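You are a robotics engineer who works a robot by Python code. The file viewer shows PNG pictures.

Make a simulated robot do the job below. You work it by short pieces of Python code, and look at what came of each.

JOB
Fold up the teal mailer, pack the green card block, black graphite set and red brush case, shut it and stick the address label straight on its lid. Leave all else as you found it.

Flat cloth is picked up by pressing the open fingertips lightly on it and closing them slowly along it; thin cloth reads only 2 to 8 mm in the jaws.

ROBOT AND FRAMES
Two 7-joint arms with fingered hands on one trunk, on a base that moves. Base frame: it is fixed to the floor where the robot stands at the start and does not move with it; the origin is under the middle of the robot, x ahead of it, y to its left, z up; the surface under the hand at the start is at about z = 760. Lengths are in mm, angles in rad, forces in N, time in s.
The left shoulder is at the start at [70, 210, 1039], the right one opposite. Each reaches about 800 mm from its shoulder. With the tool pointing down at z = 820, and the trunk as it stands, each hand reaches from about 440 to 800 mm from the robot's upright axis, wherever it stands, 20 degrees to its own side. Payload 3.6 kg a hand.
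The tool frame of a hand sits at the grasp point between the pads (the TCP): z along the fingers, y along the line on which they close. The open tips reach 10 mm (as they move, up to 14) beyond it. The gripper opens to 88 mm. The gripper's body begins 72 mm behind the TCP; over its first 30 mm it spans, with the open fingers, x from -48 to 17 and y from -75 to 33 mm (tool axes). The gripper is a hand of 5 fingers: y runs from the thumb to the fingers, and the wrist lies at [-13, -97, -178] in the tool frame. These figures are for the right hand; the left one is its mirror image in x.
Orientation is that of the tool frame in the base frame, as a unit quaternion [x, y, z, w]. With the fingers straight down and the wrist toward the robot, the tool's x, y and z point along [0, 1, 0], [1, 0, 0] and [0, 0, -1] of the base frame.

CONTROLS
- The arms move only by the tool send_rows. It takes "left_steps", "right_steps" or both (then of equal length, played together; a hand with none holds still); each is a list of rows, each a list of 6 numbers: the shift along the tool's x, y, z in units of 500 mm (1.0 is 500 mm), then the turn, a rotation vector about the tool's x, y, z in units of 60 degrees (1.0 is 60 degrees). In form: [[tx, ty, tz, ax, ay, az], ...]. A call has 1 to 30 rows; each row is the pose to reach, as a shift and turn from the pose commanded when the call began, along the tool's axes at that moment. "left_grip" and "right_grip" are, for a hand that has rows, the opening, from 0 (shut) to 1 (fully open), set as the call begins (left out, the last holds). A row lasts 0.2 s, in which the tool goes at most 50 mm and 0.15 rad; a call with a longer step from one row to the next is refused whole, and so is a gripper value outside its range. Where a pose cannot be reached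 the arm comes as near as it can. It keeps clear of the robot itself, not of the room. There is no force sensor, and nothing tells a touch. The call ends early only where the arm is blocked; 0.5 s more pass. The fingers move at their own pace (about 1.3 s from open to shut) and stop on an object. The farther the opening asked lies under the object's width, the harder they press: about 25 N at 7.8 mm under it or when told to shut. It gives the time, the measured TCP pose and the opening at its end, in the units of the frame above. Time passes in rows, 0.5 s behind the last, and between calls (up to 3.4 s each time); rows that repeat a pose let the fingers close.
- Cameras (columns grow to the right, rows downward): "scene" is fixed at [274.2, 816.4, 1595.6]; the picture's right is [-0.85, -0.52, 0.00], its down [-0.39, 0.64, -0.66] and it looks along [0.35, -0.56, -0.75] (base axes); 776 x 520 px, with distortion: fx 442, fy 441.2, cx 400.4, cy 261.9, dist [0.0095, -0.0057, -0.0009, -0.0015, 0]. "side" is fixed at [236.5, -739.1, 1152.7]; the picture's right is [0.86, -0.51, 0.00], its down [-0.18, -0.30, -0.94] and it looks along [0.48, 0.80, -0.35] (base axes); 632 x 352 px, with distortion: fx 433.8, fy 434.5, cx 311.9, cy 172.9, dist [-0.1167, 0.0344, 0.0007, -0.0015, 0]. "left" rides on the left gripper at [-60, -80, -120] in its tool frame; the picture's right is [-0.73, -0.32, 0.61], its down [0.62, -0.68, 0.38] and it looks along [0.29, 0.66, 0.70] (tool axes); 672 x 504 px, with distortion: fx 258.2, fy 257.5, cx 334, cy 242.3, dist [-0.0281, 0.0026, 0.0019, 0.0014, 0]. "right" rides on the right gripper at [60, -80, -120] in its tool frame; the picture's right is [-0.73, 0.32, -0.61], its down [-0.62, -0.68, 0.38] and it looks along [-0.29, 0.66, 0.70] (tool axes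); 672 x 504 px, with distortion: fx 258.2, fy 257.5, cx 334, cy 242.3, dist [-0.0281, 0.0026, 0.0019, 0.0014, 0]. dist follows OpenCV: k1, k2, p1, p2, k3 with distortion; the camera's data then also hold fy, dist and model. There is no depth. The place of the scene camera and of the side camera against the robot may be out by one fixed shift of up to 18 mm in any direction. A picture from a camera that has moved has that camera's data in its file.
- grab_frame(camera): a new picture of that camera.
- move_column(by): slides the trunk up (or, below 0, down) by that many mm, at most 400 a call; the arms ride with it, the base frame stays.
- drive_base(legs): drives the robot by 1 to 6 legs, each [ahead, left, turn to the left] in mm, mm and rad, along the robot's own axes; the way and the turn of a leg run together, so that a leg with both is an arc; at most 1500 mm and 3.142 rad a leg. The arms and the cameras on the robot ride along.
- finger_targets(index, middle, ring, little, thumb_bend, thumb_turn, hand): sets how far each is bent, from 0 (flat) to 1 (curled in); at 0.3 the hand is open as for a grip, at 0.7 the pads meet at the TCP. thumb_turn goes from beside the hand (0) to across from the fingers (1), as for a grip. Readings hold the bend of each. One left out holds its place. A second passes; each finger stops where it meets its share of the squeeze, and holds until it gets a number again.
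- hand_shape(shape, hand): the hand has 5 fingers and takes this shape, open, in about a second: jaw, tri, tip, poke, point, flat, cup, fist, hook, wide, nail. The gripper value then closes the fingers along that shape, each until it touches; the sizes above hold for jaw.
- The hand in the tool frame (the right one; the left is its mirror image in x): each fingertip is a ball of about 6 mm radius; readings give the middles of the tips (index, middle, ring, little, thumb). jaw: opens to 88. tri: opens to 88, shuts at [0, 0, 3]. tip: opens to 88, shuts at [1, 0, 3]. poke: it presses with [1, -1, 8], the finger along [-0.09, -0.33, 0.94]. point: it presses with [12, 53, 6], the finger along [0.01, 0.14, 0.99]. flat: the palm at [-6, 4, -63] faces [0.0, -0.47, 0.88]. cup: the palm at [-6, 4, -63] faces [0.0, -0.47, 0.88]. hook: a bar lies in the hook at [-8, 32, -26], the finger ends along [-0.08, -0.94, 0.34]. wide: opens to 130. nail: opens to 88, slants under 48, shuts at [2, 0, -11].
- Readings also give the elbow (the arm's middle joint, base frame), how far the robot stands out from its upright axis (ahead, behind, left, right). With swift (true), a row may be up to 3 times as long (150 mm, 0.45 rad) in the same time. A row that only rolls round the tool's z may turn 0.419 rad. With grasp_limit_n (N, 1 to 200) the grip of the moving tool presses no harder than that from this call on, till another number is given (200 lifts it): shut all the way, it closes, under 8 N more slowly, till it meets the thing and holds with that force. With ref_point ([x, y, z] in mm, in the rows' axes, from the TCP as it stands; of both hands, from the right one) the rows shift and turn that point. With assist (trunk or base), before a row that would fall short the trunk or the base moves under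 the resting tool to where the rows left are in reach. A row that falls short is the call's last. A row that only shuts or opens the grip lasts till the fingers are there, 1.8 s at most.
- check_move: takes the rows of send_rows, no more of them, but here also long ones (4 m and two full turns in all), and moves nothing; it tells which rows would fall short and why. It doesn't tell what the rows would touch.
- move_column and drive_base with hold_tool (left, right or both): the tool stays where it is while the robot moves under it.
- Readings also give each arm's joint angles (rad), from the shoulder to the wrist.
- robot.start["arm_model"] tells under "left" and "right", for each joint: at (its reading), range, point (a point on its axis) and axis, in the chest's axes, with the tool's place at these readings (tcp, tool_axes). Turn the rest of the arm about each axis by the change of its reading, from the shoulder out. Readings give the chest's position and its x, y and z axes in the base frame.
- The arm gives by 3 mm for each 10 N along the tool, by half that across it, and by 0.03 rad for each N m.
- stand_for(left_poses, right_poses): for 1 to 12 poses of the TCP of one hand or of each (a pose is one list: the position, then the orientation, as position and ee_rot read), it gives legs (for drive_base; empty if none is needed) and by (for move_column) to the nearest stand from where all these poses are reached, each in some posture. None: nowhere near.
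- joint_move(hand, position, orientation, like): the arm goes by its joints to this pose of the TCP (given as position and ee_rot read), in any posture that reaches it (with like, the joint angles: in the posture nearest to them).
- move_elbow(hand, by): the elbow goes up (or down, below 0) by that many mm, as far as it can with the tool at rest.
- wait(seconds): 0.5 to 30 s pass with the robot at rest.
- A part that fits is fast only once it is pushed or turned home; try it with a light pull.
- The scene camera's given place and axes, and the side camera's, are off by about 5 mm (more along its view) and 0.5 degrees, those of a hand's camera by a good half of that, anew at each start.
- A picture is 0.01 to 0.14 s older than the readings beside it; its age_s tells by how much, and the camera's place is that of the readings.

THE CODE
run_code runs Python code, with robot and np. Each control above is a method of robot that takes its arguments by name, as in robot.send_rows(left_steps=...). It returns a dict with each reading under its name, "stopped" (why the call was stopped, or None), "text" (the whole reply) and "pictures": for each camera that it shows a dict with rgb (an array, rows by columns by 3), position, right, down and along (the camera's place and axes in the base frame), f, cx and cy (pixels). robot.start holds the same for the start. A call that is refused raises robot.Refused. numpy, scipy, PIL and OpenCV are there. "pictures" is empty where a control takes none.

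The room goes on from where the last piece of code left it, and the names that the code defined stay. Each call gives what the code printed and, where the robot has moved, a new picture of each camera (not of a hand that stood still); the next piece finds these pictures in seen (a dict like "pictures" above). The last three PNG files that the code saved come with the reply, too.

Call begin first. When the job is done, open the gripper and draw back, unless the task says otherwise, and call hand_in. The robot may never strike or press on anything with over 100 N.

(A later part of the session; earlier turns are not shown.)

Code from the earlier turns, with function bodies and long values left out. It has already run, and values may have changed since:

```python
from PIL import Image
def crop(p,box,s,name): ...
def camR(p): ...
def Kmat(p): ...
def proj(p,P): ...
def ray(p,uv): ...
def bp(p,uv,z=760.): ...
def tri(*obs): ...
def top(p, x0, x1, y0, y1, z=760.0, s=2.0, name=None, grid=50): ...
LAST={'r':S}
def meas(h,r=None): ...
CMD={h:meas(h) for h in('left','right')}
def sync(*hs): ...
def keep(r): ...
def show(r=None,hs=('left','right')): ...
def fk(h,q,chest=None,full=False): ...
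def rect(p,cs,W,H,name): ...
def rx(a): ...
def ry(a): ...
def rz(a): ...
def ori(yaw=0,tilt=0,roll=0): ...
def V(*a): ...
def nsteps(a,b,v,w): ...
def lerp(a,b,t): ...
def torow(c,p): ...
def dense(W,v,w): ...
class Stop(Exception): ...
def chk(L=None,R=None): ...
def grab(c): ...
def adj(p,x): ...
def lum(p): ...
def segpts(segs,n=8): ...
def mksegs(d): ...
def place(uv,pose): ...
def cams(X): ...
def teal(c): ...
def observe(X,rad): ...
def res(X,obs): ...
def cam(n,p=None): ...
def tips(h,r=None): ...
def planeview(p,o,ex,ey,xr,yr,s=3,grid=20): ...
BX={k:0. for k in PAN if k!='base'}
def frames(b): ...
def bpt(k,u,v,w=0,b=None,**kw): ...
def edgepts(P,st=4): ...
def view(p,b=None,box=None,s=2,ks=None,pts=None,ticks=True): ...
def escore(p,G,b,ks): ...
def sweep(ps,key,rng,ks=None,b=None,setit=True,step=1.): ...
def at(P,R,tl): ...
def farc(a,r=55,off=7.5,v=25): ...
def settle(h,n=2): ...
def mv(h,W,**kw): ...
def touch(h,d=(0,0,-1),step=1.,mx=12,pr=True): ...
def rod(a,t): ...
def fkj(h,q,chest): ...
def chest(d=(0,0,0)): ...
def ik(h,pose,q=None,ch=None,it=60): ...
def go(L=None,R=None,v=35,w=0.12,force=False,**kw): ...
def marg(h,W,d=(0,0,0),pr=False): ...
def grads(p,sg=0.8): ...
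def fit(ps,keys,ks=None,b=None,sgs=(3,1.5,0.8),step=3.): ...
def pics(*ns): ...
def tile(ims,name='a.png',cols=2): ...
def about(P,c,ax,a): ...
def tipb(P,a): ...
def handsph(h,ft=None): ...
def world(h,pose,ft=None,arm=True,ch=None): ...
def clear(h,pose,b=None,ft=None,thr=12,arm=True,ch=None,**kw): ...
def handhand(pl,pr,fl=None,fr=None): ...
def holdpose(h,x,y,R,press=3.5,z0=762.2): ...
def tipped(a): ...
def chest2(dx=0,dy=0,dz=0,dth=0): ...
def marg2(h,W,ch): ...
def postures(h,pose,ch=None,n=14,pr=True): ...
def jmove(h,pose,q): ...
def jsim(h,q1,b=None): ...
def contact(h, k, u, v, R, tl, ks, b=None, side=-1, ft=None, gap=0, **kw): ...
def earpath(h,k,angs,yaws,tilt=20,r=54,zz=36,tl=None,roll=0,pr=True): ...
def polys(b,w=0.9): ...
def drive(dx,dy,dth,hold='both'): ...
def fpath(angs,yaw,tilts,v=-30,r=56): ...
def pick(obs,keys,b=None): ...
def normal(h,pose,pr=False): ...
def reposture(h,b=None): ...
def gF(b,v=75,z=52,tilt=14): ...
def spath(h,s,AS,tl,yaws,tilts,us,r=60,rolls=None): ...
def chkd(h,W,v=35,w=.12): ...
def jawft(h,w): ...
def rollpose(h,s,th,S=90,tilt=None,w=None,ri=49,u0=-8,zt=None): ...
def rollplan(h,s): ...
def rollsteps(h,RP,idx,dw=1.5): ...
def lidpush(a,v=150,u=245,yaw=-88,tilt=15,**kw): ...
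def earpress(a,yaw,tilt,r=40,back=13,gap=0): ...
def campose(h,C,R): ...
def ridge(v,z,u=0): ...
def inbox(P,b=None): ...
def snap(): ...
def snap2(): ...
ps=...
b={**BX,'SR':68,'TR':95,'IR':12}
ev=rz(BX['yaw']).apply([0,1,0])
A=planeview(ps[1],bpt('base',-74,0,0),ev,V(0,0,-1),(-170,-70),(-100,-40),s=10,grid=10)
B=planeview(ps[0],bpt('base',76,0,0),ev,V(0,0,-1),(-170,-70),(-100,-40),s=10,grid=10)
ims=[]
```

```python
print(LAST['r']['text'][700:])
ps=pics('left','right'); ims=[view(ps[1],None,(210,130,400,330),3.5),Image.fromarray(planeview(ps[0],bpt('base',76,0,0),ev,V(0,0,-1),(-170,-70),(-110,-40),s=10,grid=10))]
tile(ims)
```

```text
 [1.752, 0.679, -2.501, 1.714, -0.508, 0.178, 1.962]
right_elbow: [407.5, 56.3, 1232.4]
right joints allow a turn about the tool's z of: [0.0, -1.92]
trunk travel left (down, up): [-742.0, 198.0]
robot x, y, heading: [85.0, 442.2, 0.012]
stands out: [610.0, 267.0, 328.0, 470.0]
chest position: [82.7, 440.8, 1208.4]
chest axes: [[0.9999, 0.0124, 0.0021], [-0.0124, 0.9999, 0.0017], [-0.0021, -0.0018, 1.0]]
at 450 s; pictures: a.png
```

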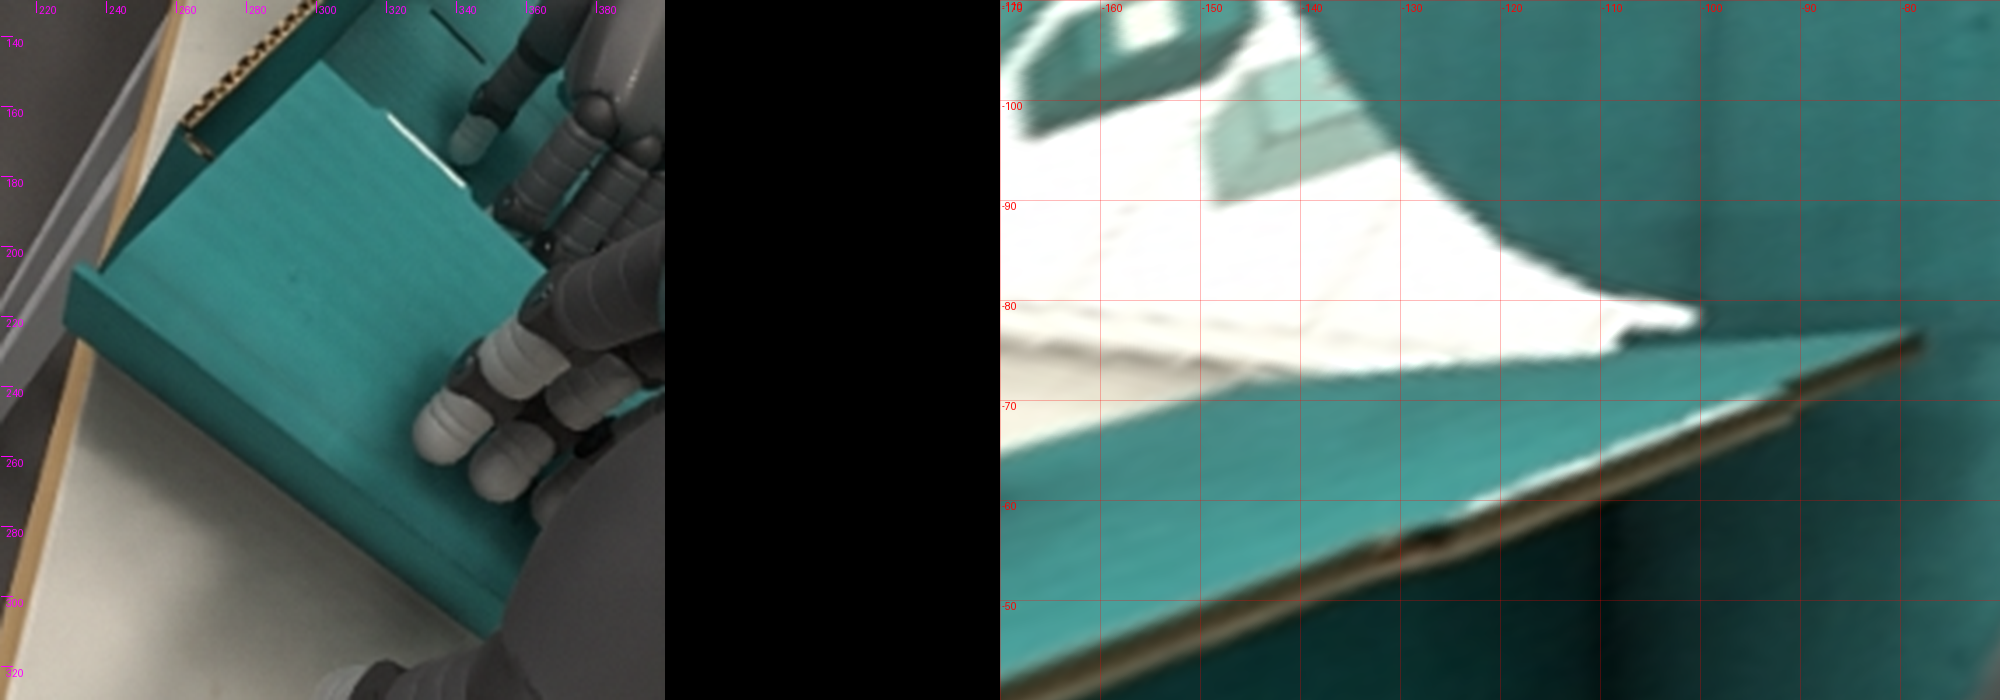

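```python
CMD['right']=ridge(-138,64.5)
ims=[]
for v,z in((-135,63.5),(-132.5,62.5)):
    go(R=ridge(v,z),v=4,quiet=True,tol=18)
    print((meas('right')[0]-CMD['right'][0]).round(1),inbox(tips('right')).round(1)[:3].tolist(),LAST['r']['right_bend'])
    ps=pics('left','right'); ims+=[view(ps[1],None,(210,130,400,330),3.5),Image.fromarray(planeview(ps[0],bpt('base',76,0,0),ev,V(0,0,-1),(-170,-70),(-110,-40),s=10,grid=10))]
tile(ims)
```

```text
[ 0.4 -1.9 12.4] [[-6.0, -138.4, 78.0], [8.0, -135.8, 78.2], [21.7, -135.7, 79.9]] [0.52, 0.51, 0.5, 0.5, 0.51, 1.0]
[-0.2 -2.2 13.7] [[-6.3, -134.1, 77.7], [7.5, -133.6, 78.7], [21.2, -133.6, 80.4]] [0.5, 0.51, 0.5, 0.5, 0.51, 1.0]
at 452 s; pictures: scene, right, side, a.png
```

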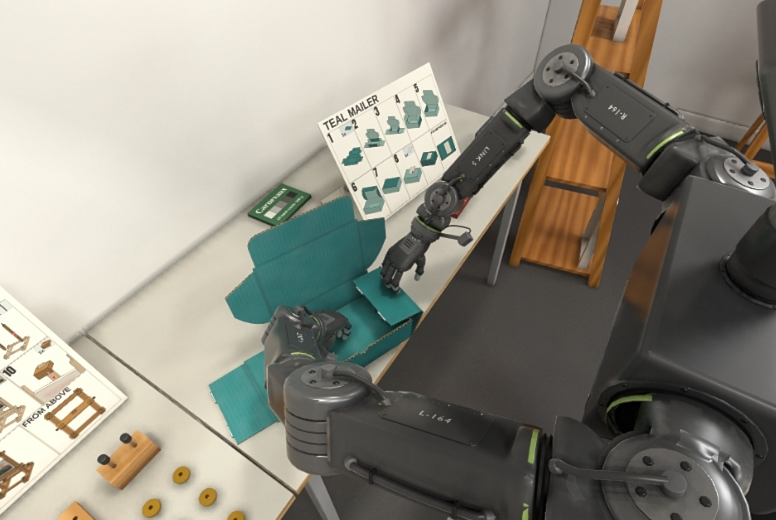

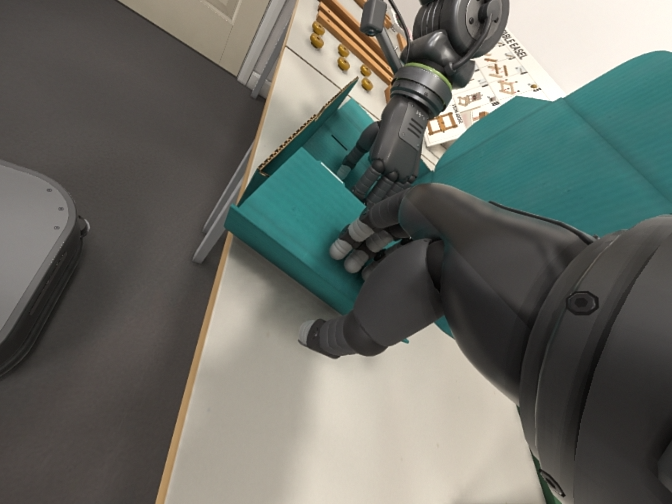

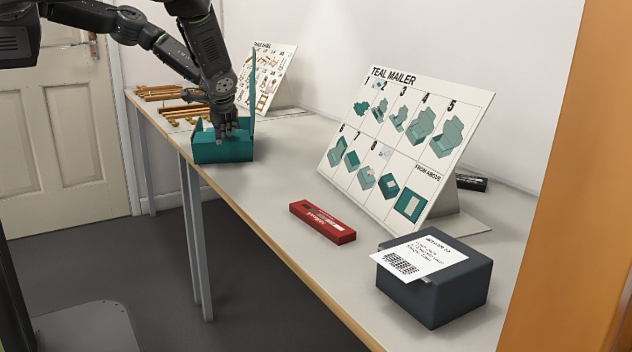

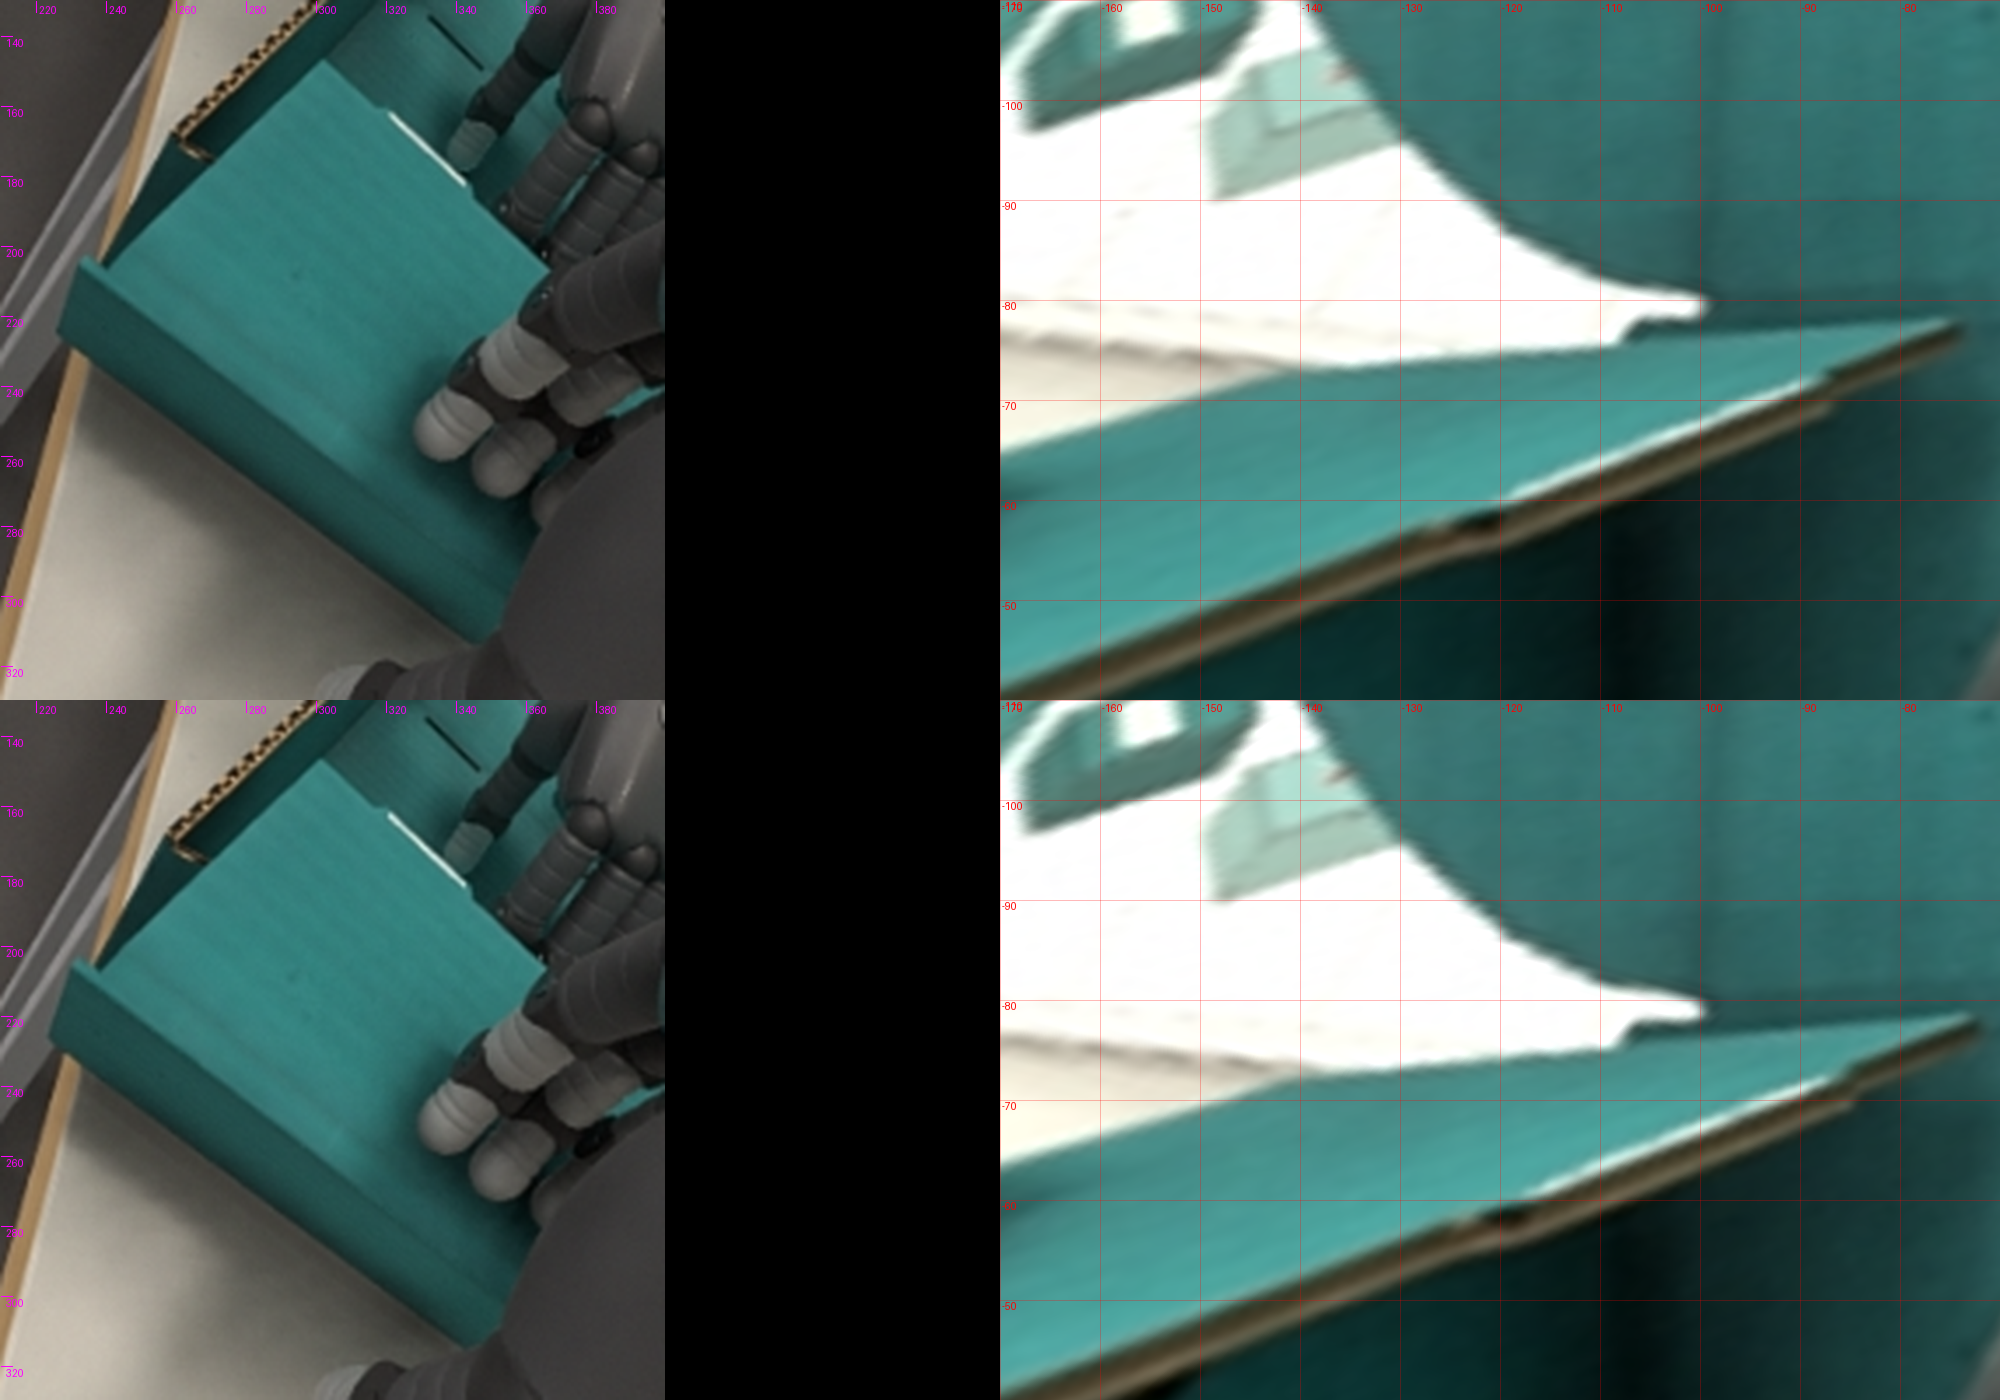

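```python
ims=[]
for v,z in((-131,60.5),):
    go(R=ridge(v,z),v=4,quiet=True,tol=19)
    print((meas('right')[0]-CMD['right'][0]).round(1),inbox(tips('right')).round(1)[:3].tolist(),LAST['r']['right_bend'])
    ps=pics('left','right'); ims+=[view(ps[1],None,(210,130,400,330),3.5),Image.fromarray(planeview(ps[0],bpt('base',76,0,0),ev,V(0,0,-1),(-170,-70),(-110,-40),s=10,grid=10))]
go(R=[ridge(-131,76),ridge(-128,84),ridge(-128,110)],v=8,tol=19)
ps=pics('left','right'); ims+=[view(ps[1],None,(210,130,400,330),3.5),Image.fromarray(planeview(ps[0],bpt('base',76,0,0),ev,V(0,0,-1),(-150,-50),(-90,-10),s=10,grid=10))]
tile(ims)
```

```text
[-0.2 -1.6 14.1] [[-7.7, -133.3, 76.0], [8.7, -133.0, 76.3], [21.0, -131.6, 78.8]] [0.51, 0.51, 0.5, 0.5, 0.51, 1.0]
at 456 s; pictures: scene, right, side, a.png
```

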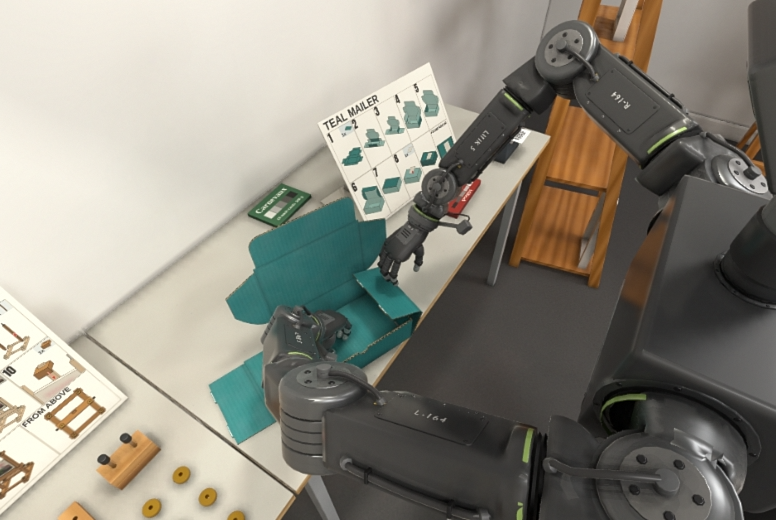

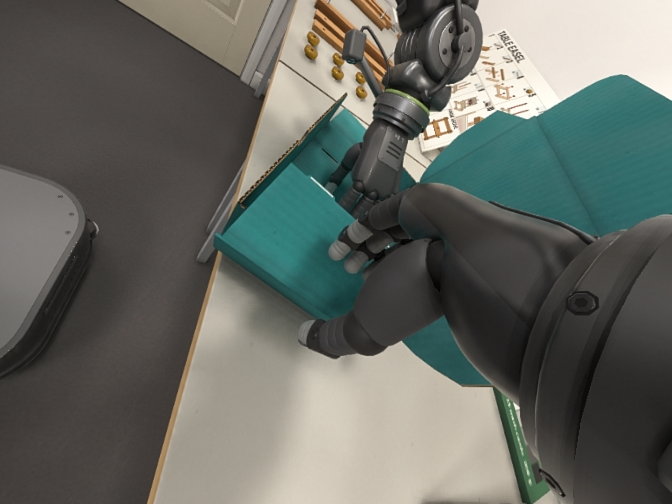

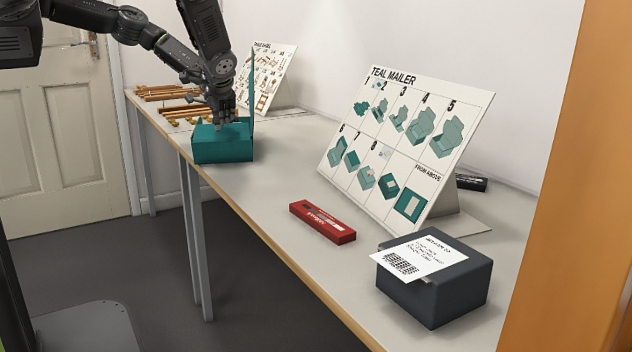

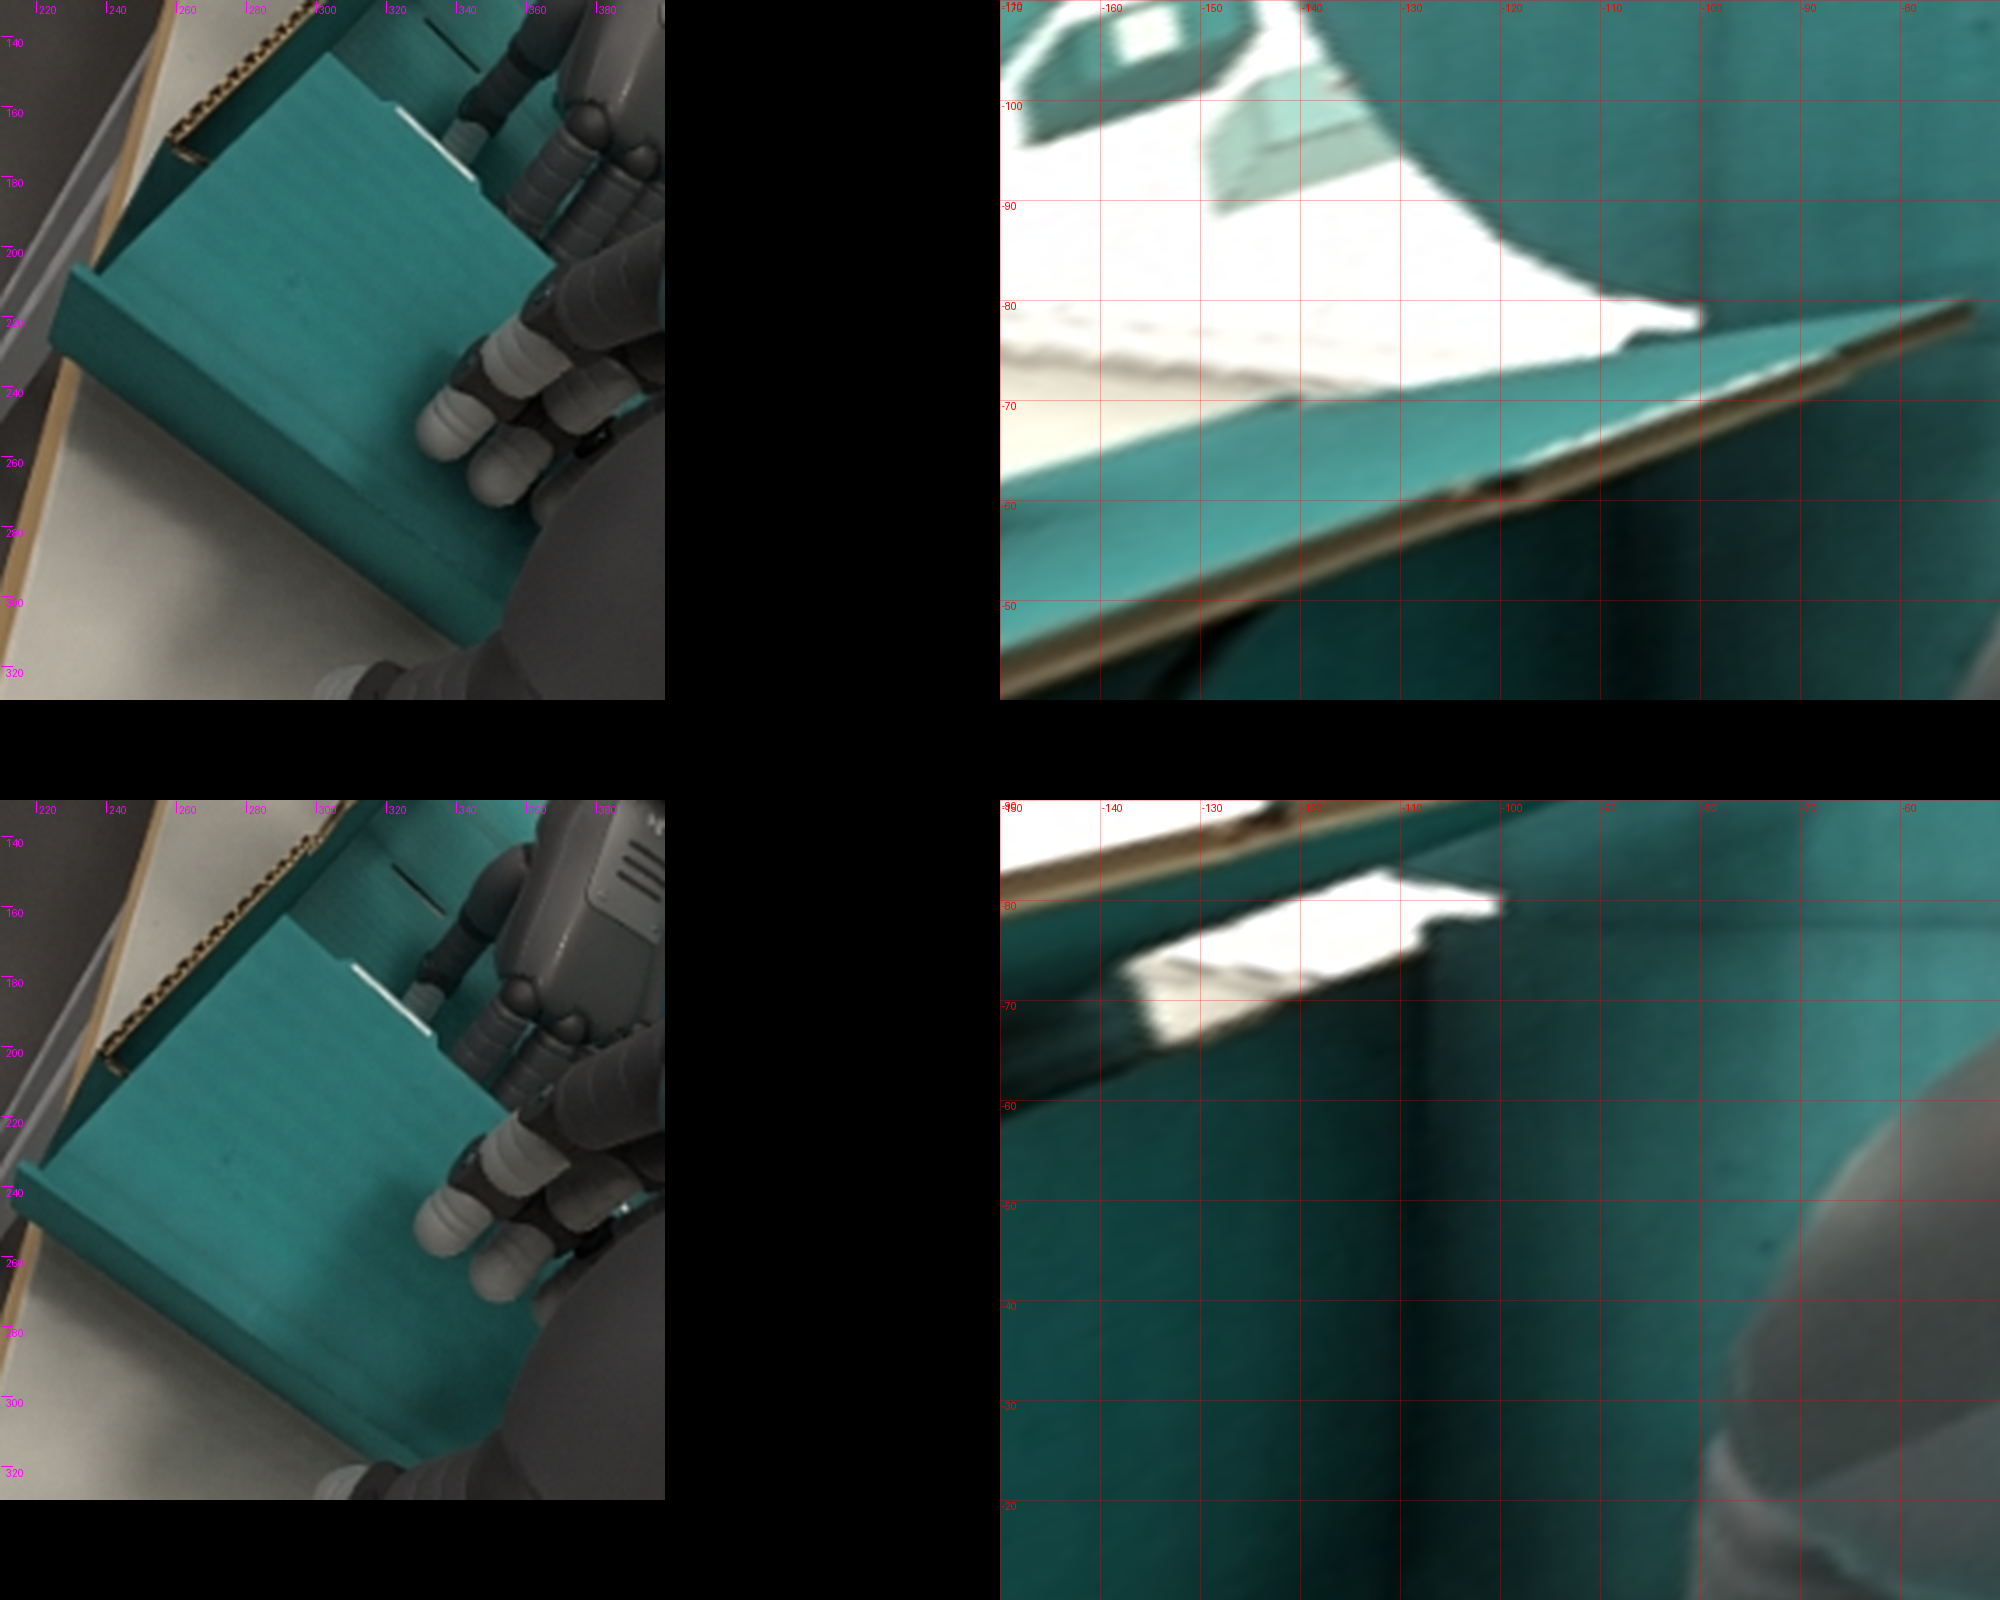

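```python
P=campose('right',bpt('base',-135,-116,112),ori(BX['yaw']+35,50))
print(P[0],CMD['right'][0], clear('right',P,SR=70,TR=65,IR=25))
P0=ridge(-150,150)
W=[P0,(P[0]+V(0,0,50),P[1]),P]
print(marg('right',W))
for p in dense({'right':W},35,.12)['right'][::3]: print(p[0].round(),clear('right',p,SR=70,TR=65,IR=25,thr=20))
```

```text
[619.98427125 370.47222049 857.74904229] [574.945063   310.22778296 875.54216441] {'thumb:IR': -7, 'middle:IR': 11}
[0.35, 0.12, 0.22]
[571. 300. 896.] {}
[576. 304. 914.] {}
[591. 326. 912.] {}
[605. 348. 910.] {}
[620. 370. 908.] {}
at 456 s; pictures: none, as the robot has not moved
```

```python
P=campose('right',bpt('base',-140,-125,145),ori(BX['yaw']+35,50))
print(clear('right',P,SR=70,TR=65,IR=25,thr=30))
go(R=[P0,(P[0]+V(0,0,25),P[1]),P],v=30); settle('right',2)
ps=pics('left','right')
b={**BX,'SR':72,'TR':62,'IR':26}
A=planeview(ps[1],bpt('base',-74,0,0),ev,V(0,0,-1),(-165,-55),(-115,0),s=8,grid=10)
tile([view(ps[1],None,None,1.5),Image.fromarray(A)])
```

```text
{'thumb:IR': 9}
at 461 s; pictures: scene, right, side
```

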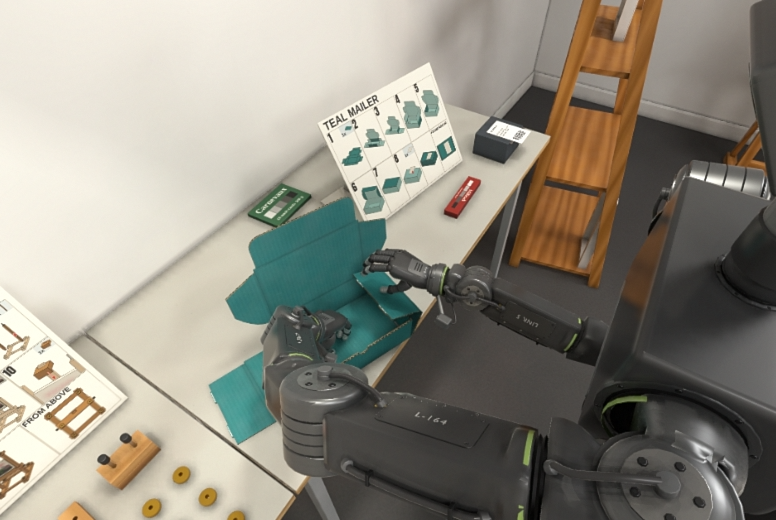

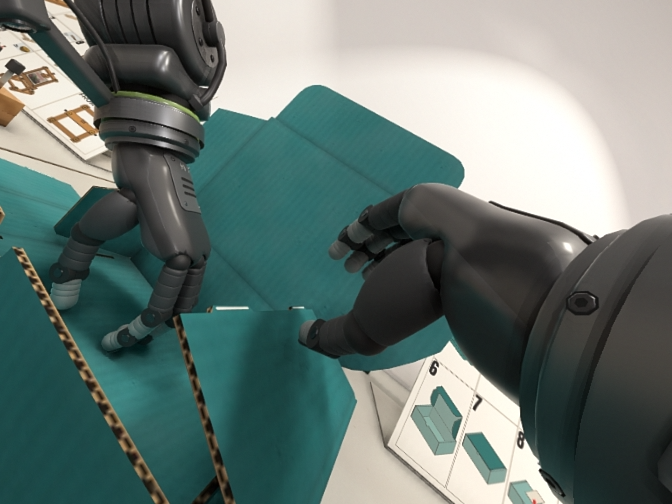

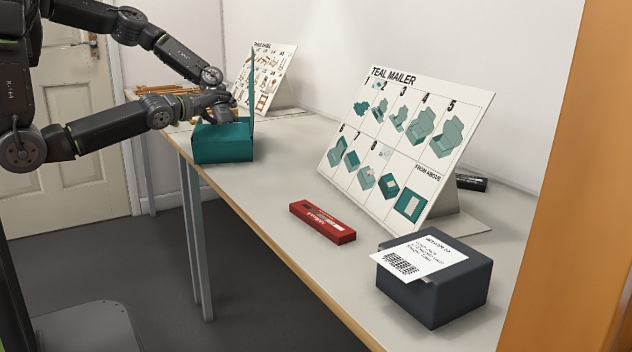

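```python
P=campose('right',bpt('base',-185,-145,140),ori(BX['yaw']+32,46))
print(clear('right',P,SR=70,TR=65,IR=25,thr=30))
go(R=[(CMD['right'][0]+V(0,0,10),CMD['right'][1]),P],v=30); settle('right',2)
ps=pics('left','right')
A=planeview(ps[1],bpt('base',-74,0,0),ev,V(0,0,-1),(-165,-55),(-115,0),s=8,grid=10)
tile([view(ps[1],None,None,1.5),Image.fromarray(A)])
```

```text
{'thumb:IR': 6, 'thumb:TR': 14, 'thumb:eFR': 17, 'thumb:SR': 20}
Traceback (most recent call last):
  File "code101", line 3, in <module>
    go(R=[(CMD['right'][0]+V(0,0,10),CMD['right'][1]),P],v=30); settle('right',2)
    ~~^^^^^^^^^^^^^^^^^^^^^^^^^^^^^^^^^^^^^^^^^^^^^^^^^^^^^^^^
  File "code11", line 35, in go
    if not t.startswith('every row is in reach'): raise Stop('precheck: '+t[:900])
                                                  ^^^^^^^^^^^^^^^^^^^^^^^^^^^^^^^^
Stop: precheck: right hand would fall short: row 3 (row 3: the arm would meet the robot's body; short by 24.0 mm and 0.035 rad; another posture of the arm reaches the last pose; with assist the robot looks for a place from which the rows are in reach)
right fingertips at the last pose, as now bent (base frame): [[581.0, 363.0, 893.0], [583.0, 348.0, 893.0], [583.0, 335.0, 897.0], [579.0, 322.0, 904.0], [542.0, 351.0, 853.0]]
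at 461 s; pictures: scene, side
```

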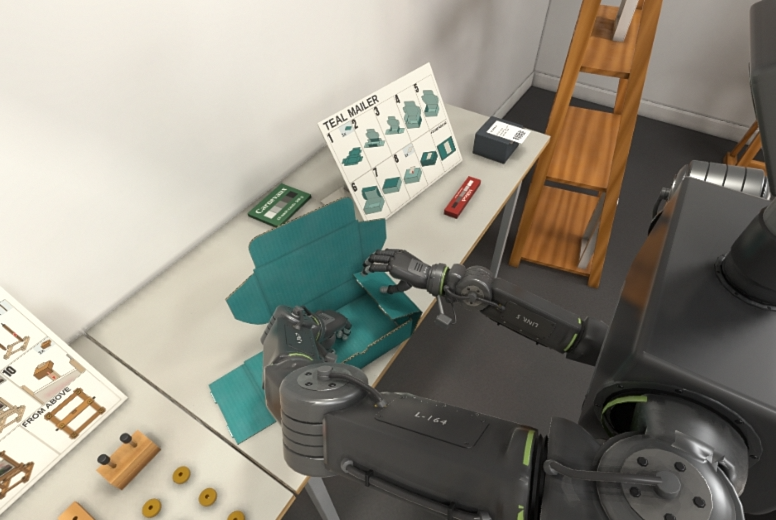

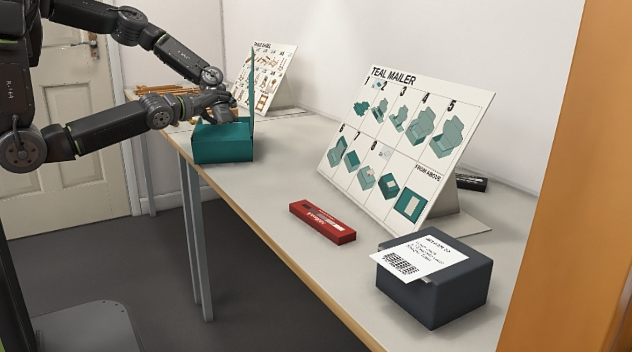

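```python
for (u,v,z,yw,tl) in [(-140,-150,175,35,30),(-150,-150,165,45,35),(-150,-170,160,45,35),(-160,-160,150,50,40)]:
    P=campose('right',bpt('base',u,v,z),ori(BX['yaw']+yw,tl))
    print(u,v,z,yw,tl,clear('right',P,SR=70,TR=65,IR=25,thr=30),chkd('right',[(CMD['right'][0]+V(0,0,10),CMD['right'][1]),P]))
```

```text
-140 -150 175 35 30 {'thumb:IR': 11, 'thumb:TR': 14, 'thumb:SR': 19, 'index:IR': 25, 'thumb:eFR': 27} right hand would fall short: row 2, 3, 4 (row 2: the arm would meet the robot's body; short by 5.0 mm and 0.035 rad; another posture of the arm reaches the last pose; with assist the robot looks for a place from which the rows are in reach)
-150 -150 165 45 35 {'thumb:IR': 2, 'thumb:eFR': 17, 'index:IR': 20, 'middle:IR': 23, 'thumb:TR': 28, 'ring:IR': 29} every row is in reach
-150 -170 160 45 35 {'thumb:IR': 4, 'thumb:TR': 10, 'thumb:eFR': 17, 'thumb:SR': 17, 'index:IR': 21, 'middle:IR': 25} every row is in reach
-160 -160 150 50 40 {'thumb:IR': -4, 'thumb:eFR': 13, 'index:IR': 20, 'middle:IR': 21, 'ring:IR': 26, 'thumb:TR': 29} every row is in reach
at 461 s; pictures: scene, side
```

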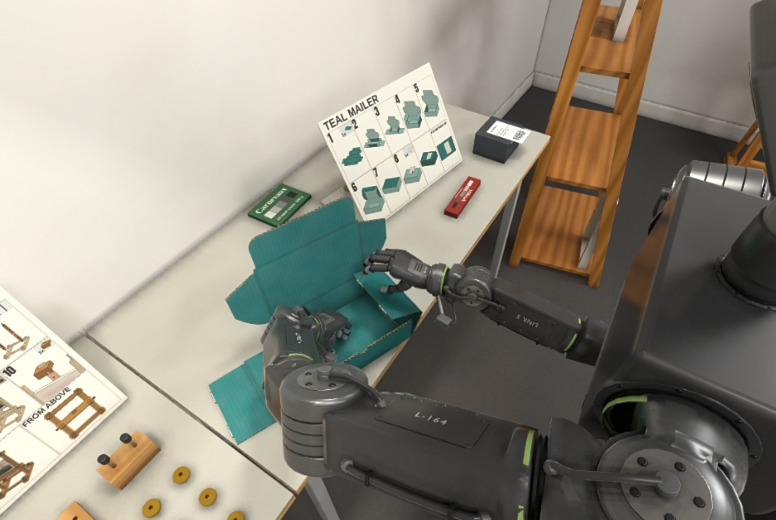

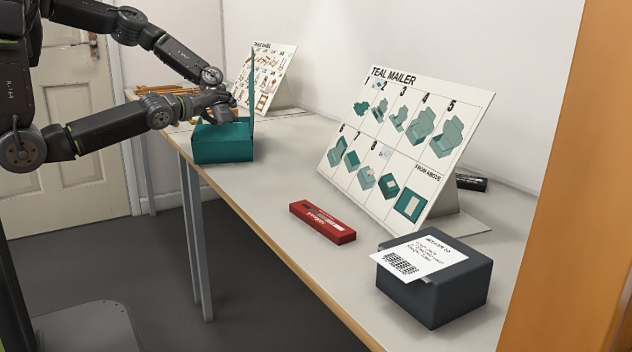

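```python
P=campose('right',bpt('base',-152,-168,168),ori(BX['yaw']+45,35))
go(R=[(CMD['right'][0]+V(0,0,10),CMD['right'][1]),P],v=30); settle('right',2)
ps=pics('left','right')
A=planeview(ps[1],bpt('base',-74,0,0),ev,V(0,0,-1),(-165,-55),(-115,0),s=8,grid=10)
B=planeview(ps[0],bpt('base',76,0,0),ev,V(0,0,-1),(-165,-55),(-115,0),s=8,grid=10)
tile([Image.fromarray(A),Image.fromarray(B)])
```

```text
at 463 s; pictures: scene, right, side, a.png
```

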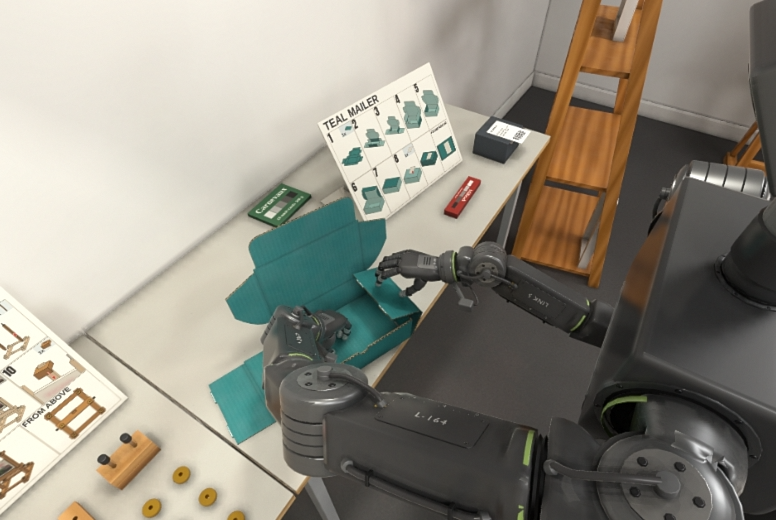

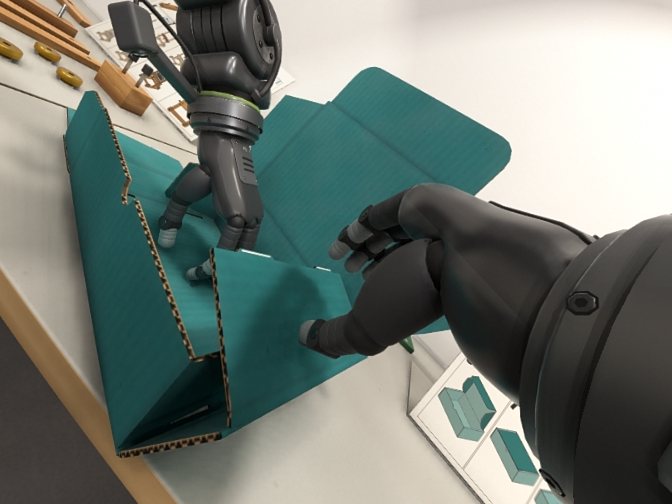

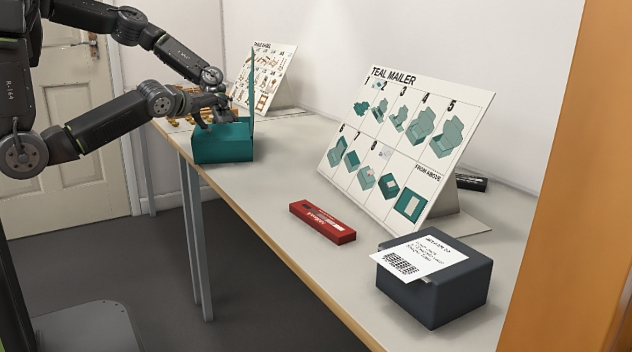

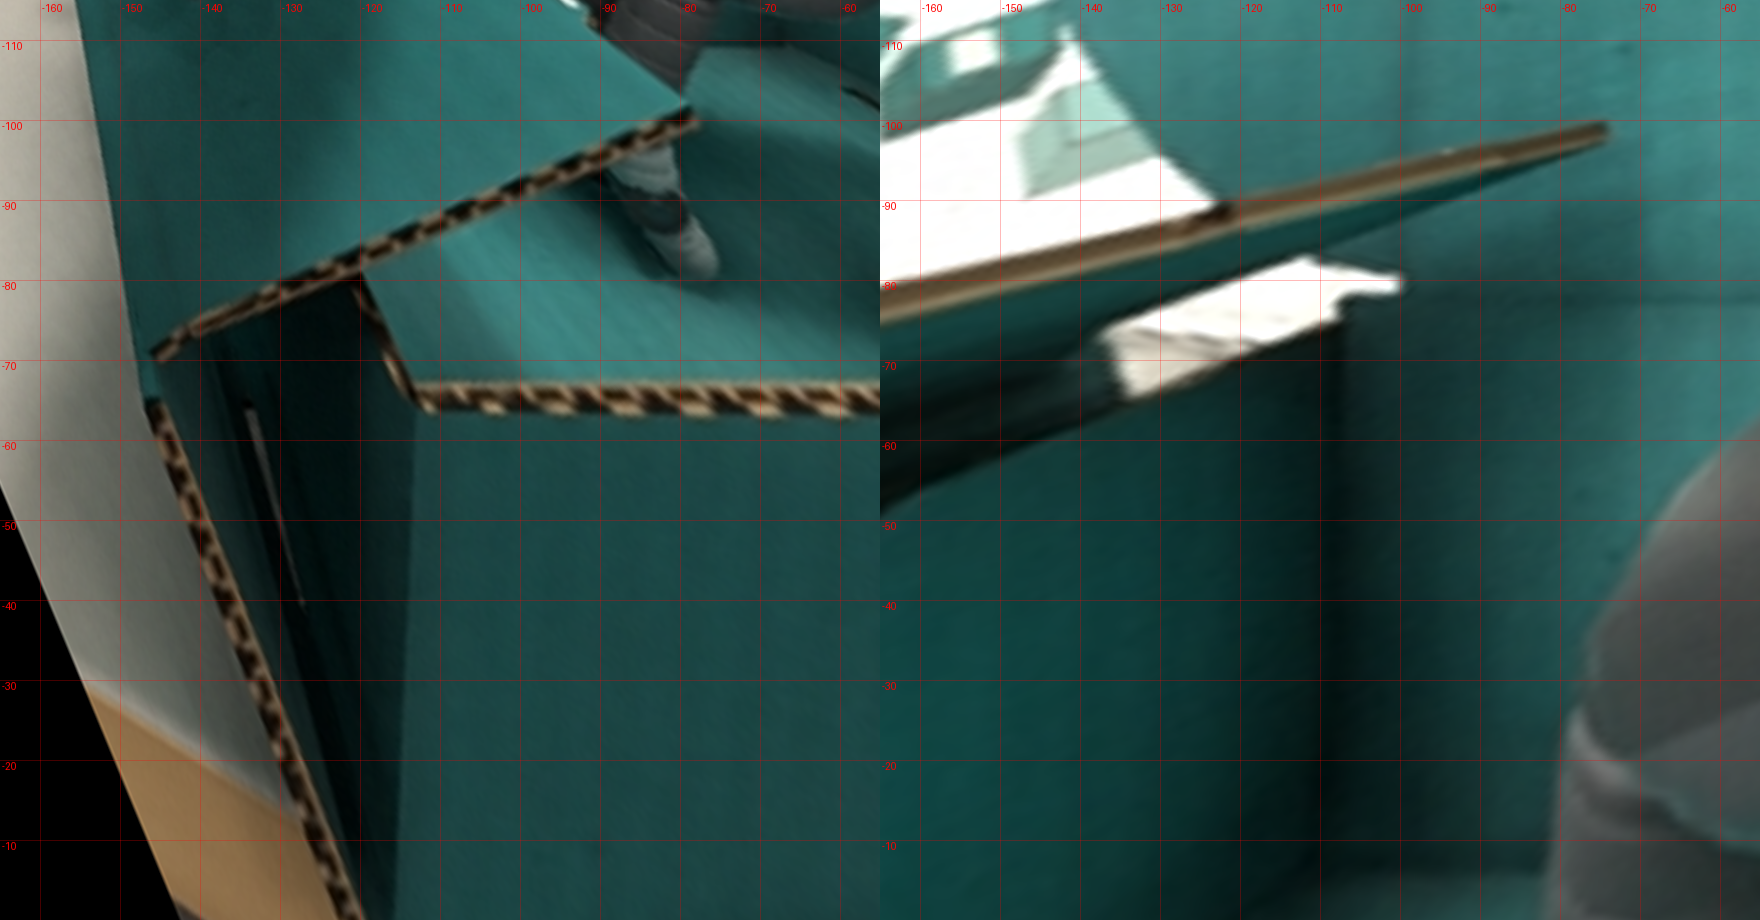

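```python
BX.update(SR=69,TR=76,IR=11)
print(fit(ps,['x','y','yaw','F','B'],['base','F','B','lid','tuck','SR','IR','eFL','SL','IL'],sgs=(1.5,.8)))
print(fit(ps,['SR','IR'],['SR','IR'],sgs=(1.5,.8)))
tile([view(ps[0],BX,None,1.4),view(ps[1],BX,None,1.4)])
RP=rollplan('right',-1)
for i in range(7,16):
    p,w,kw,t=RP[i]; print(i,inbox(p[0]).round(),round(w),round(t),clear('right',p,ft=jawft('right',w),thr=3,**kw))
```

```text
{'x': 634.7, 'y': 453.6, 'yaw': -21.6, 'F': 89.1, 'B': 86.2}
{'SR': 68.8, 'IR': 11.9}
7 [  -8. -100.   77.] 55 26 {'index:IR': 0, 'middle:IR': 0, 'thumb:SR': 1}
8 [ -8. -99.  69.] 53 17 {'index:IR': 0, 'middle:IR': 0, 'thumb:SR': 1, 'ring:IR': 3}
9 [ -8. -99.  60.] 49 10 {'thumb:SR': 0, 'index:IR': 0, 'middle:IR': 0, 'ring:IR': 3}
10 [  -8. -101.   51.] 44 4 {'thumb:SR': 0, 'index:IR': 0, 'middle:IR': 0, 'ring:IR': 2}
11 [  -8. -104.   43.] 38 3 {'thumb:SR': 0, 'index:IR': 0, 'middle:IR': 0, 'ring:IR': 2}
12 [  -8. -108.   36.] 30 1 {'thumb:SR': 0, 'index:IR': 0, 'middle:IR': 0, 'ring:IR': 1}
13 [  -8. -112.   31.] 22 2 {'thumb:SR': 0, 'index:IR': 0, 'middle:IR': 0, 'ring:IR': 1}
14 [  -8. -116.   28.] 14 0 {'thumb:SR': 0, 'index:IR': 0, 'middle:IR': 0, 'ring:IR': 1, 'little:IR': 3}
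15 [  -8. -118.   27.] 9 -1 {'thumb:SR': 0, 'index:IR': 0, 'ring:IR': 0, 'middle:IR': 0, 'little:IR': 2}
at 463 s; pictures: a.png
```

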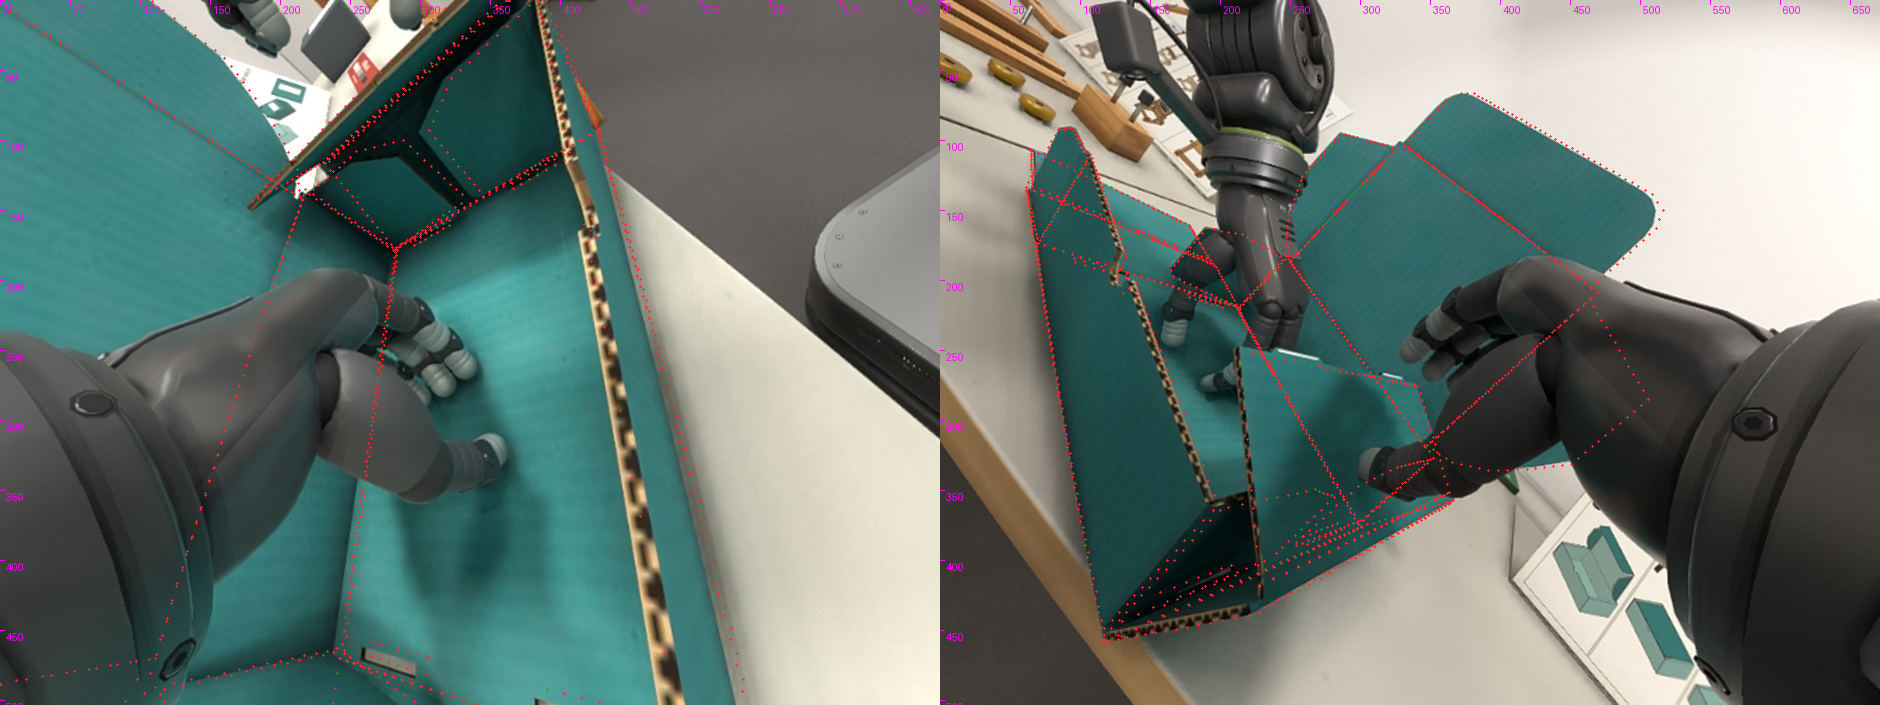

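```python
b={**BX}
print(sweep(ps[:1],'eBR',(70,115),b=b),sweep(ps[:1],'eFR',(70,115),b=b))
tile([view(ps[0],None,(190,20,420,210),4),view(ps[0],b,(190,20,420,210),4,ks=['eBR','eFR','base']),view(ps[1],None,(100,320,260,470),5),view(ps[1],b,(100,320,260,470),5,ks=['eFR'])])
```

```text
(101.0, 1.79) (102.0, 1.15)
at 463 s; pictures: a.png
```

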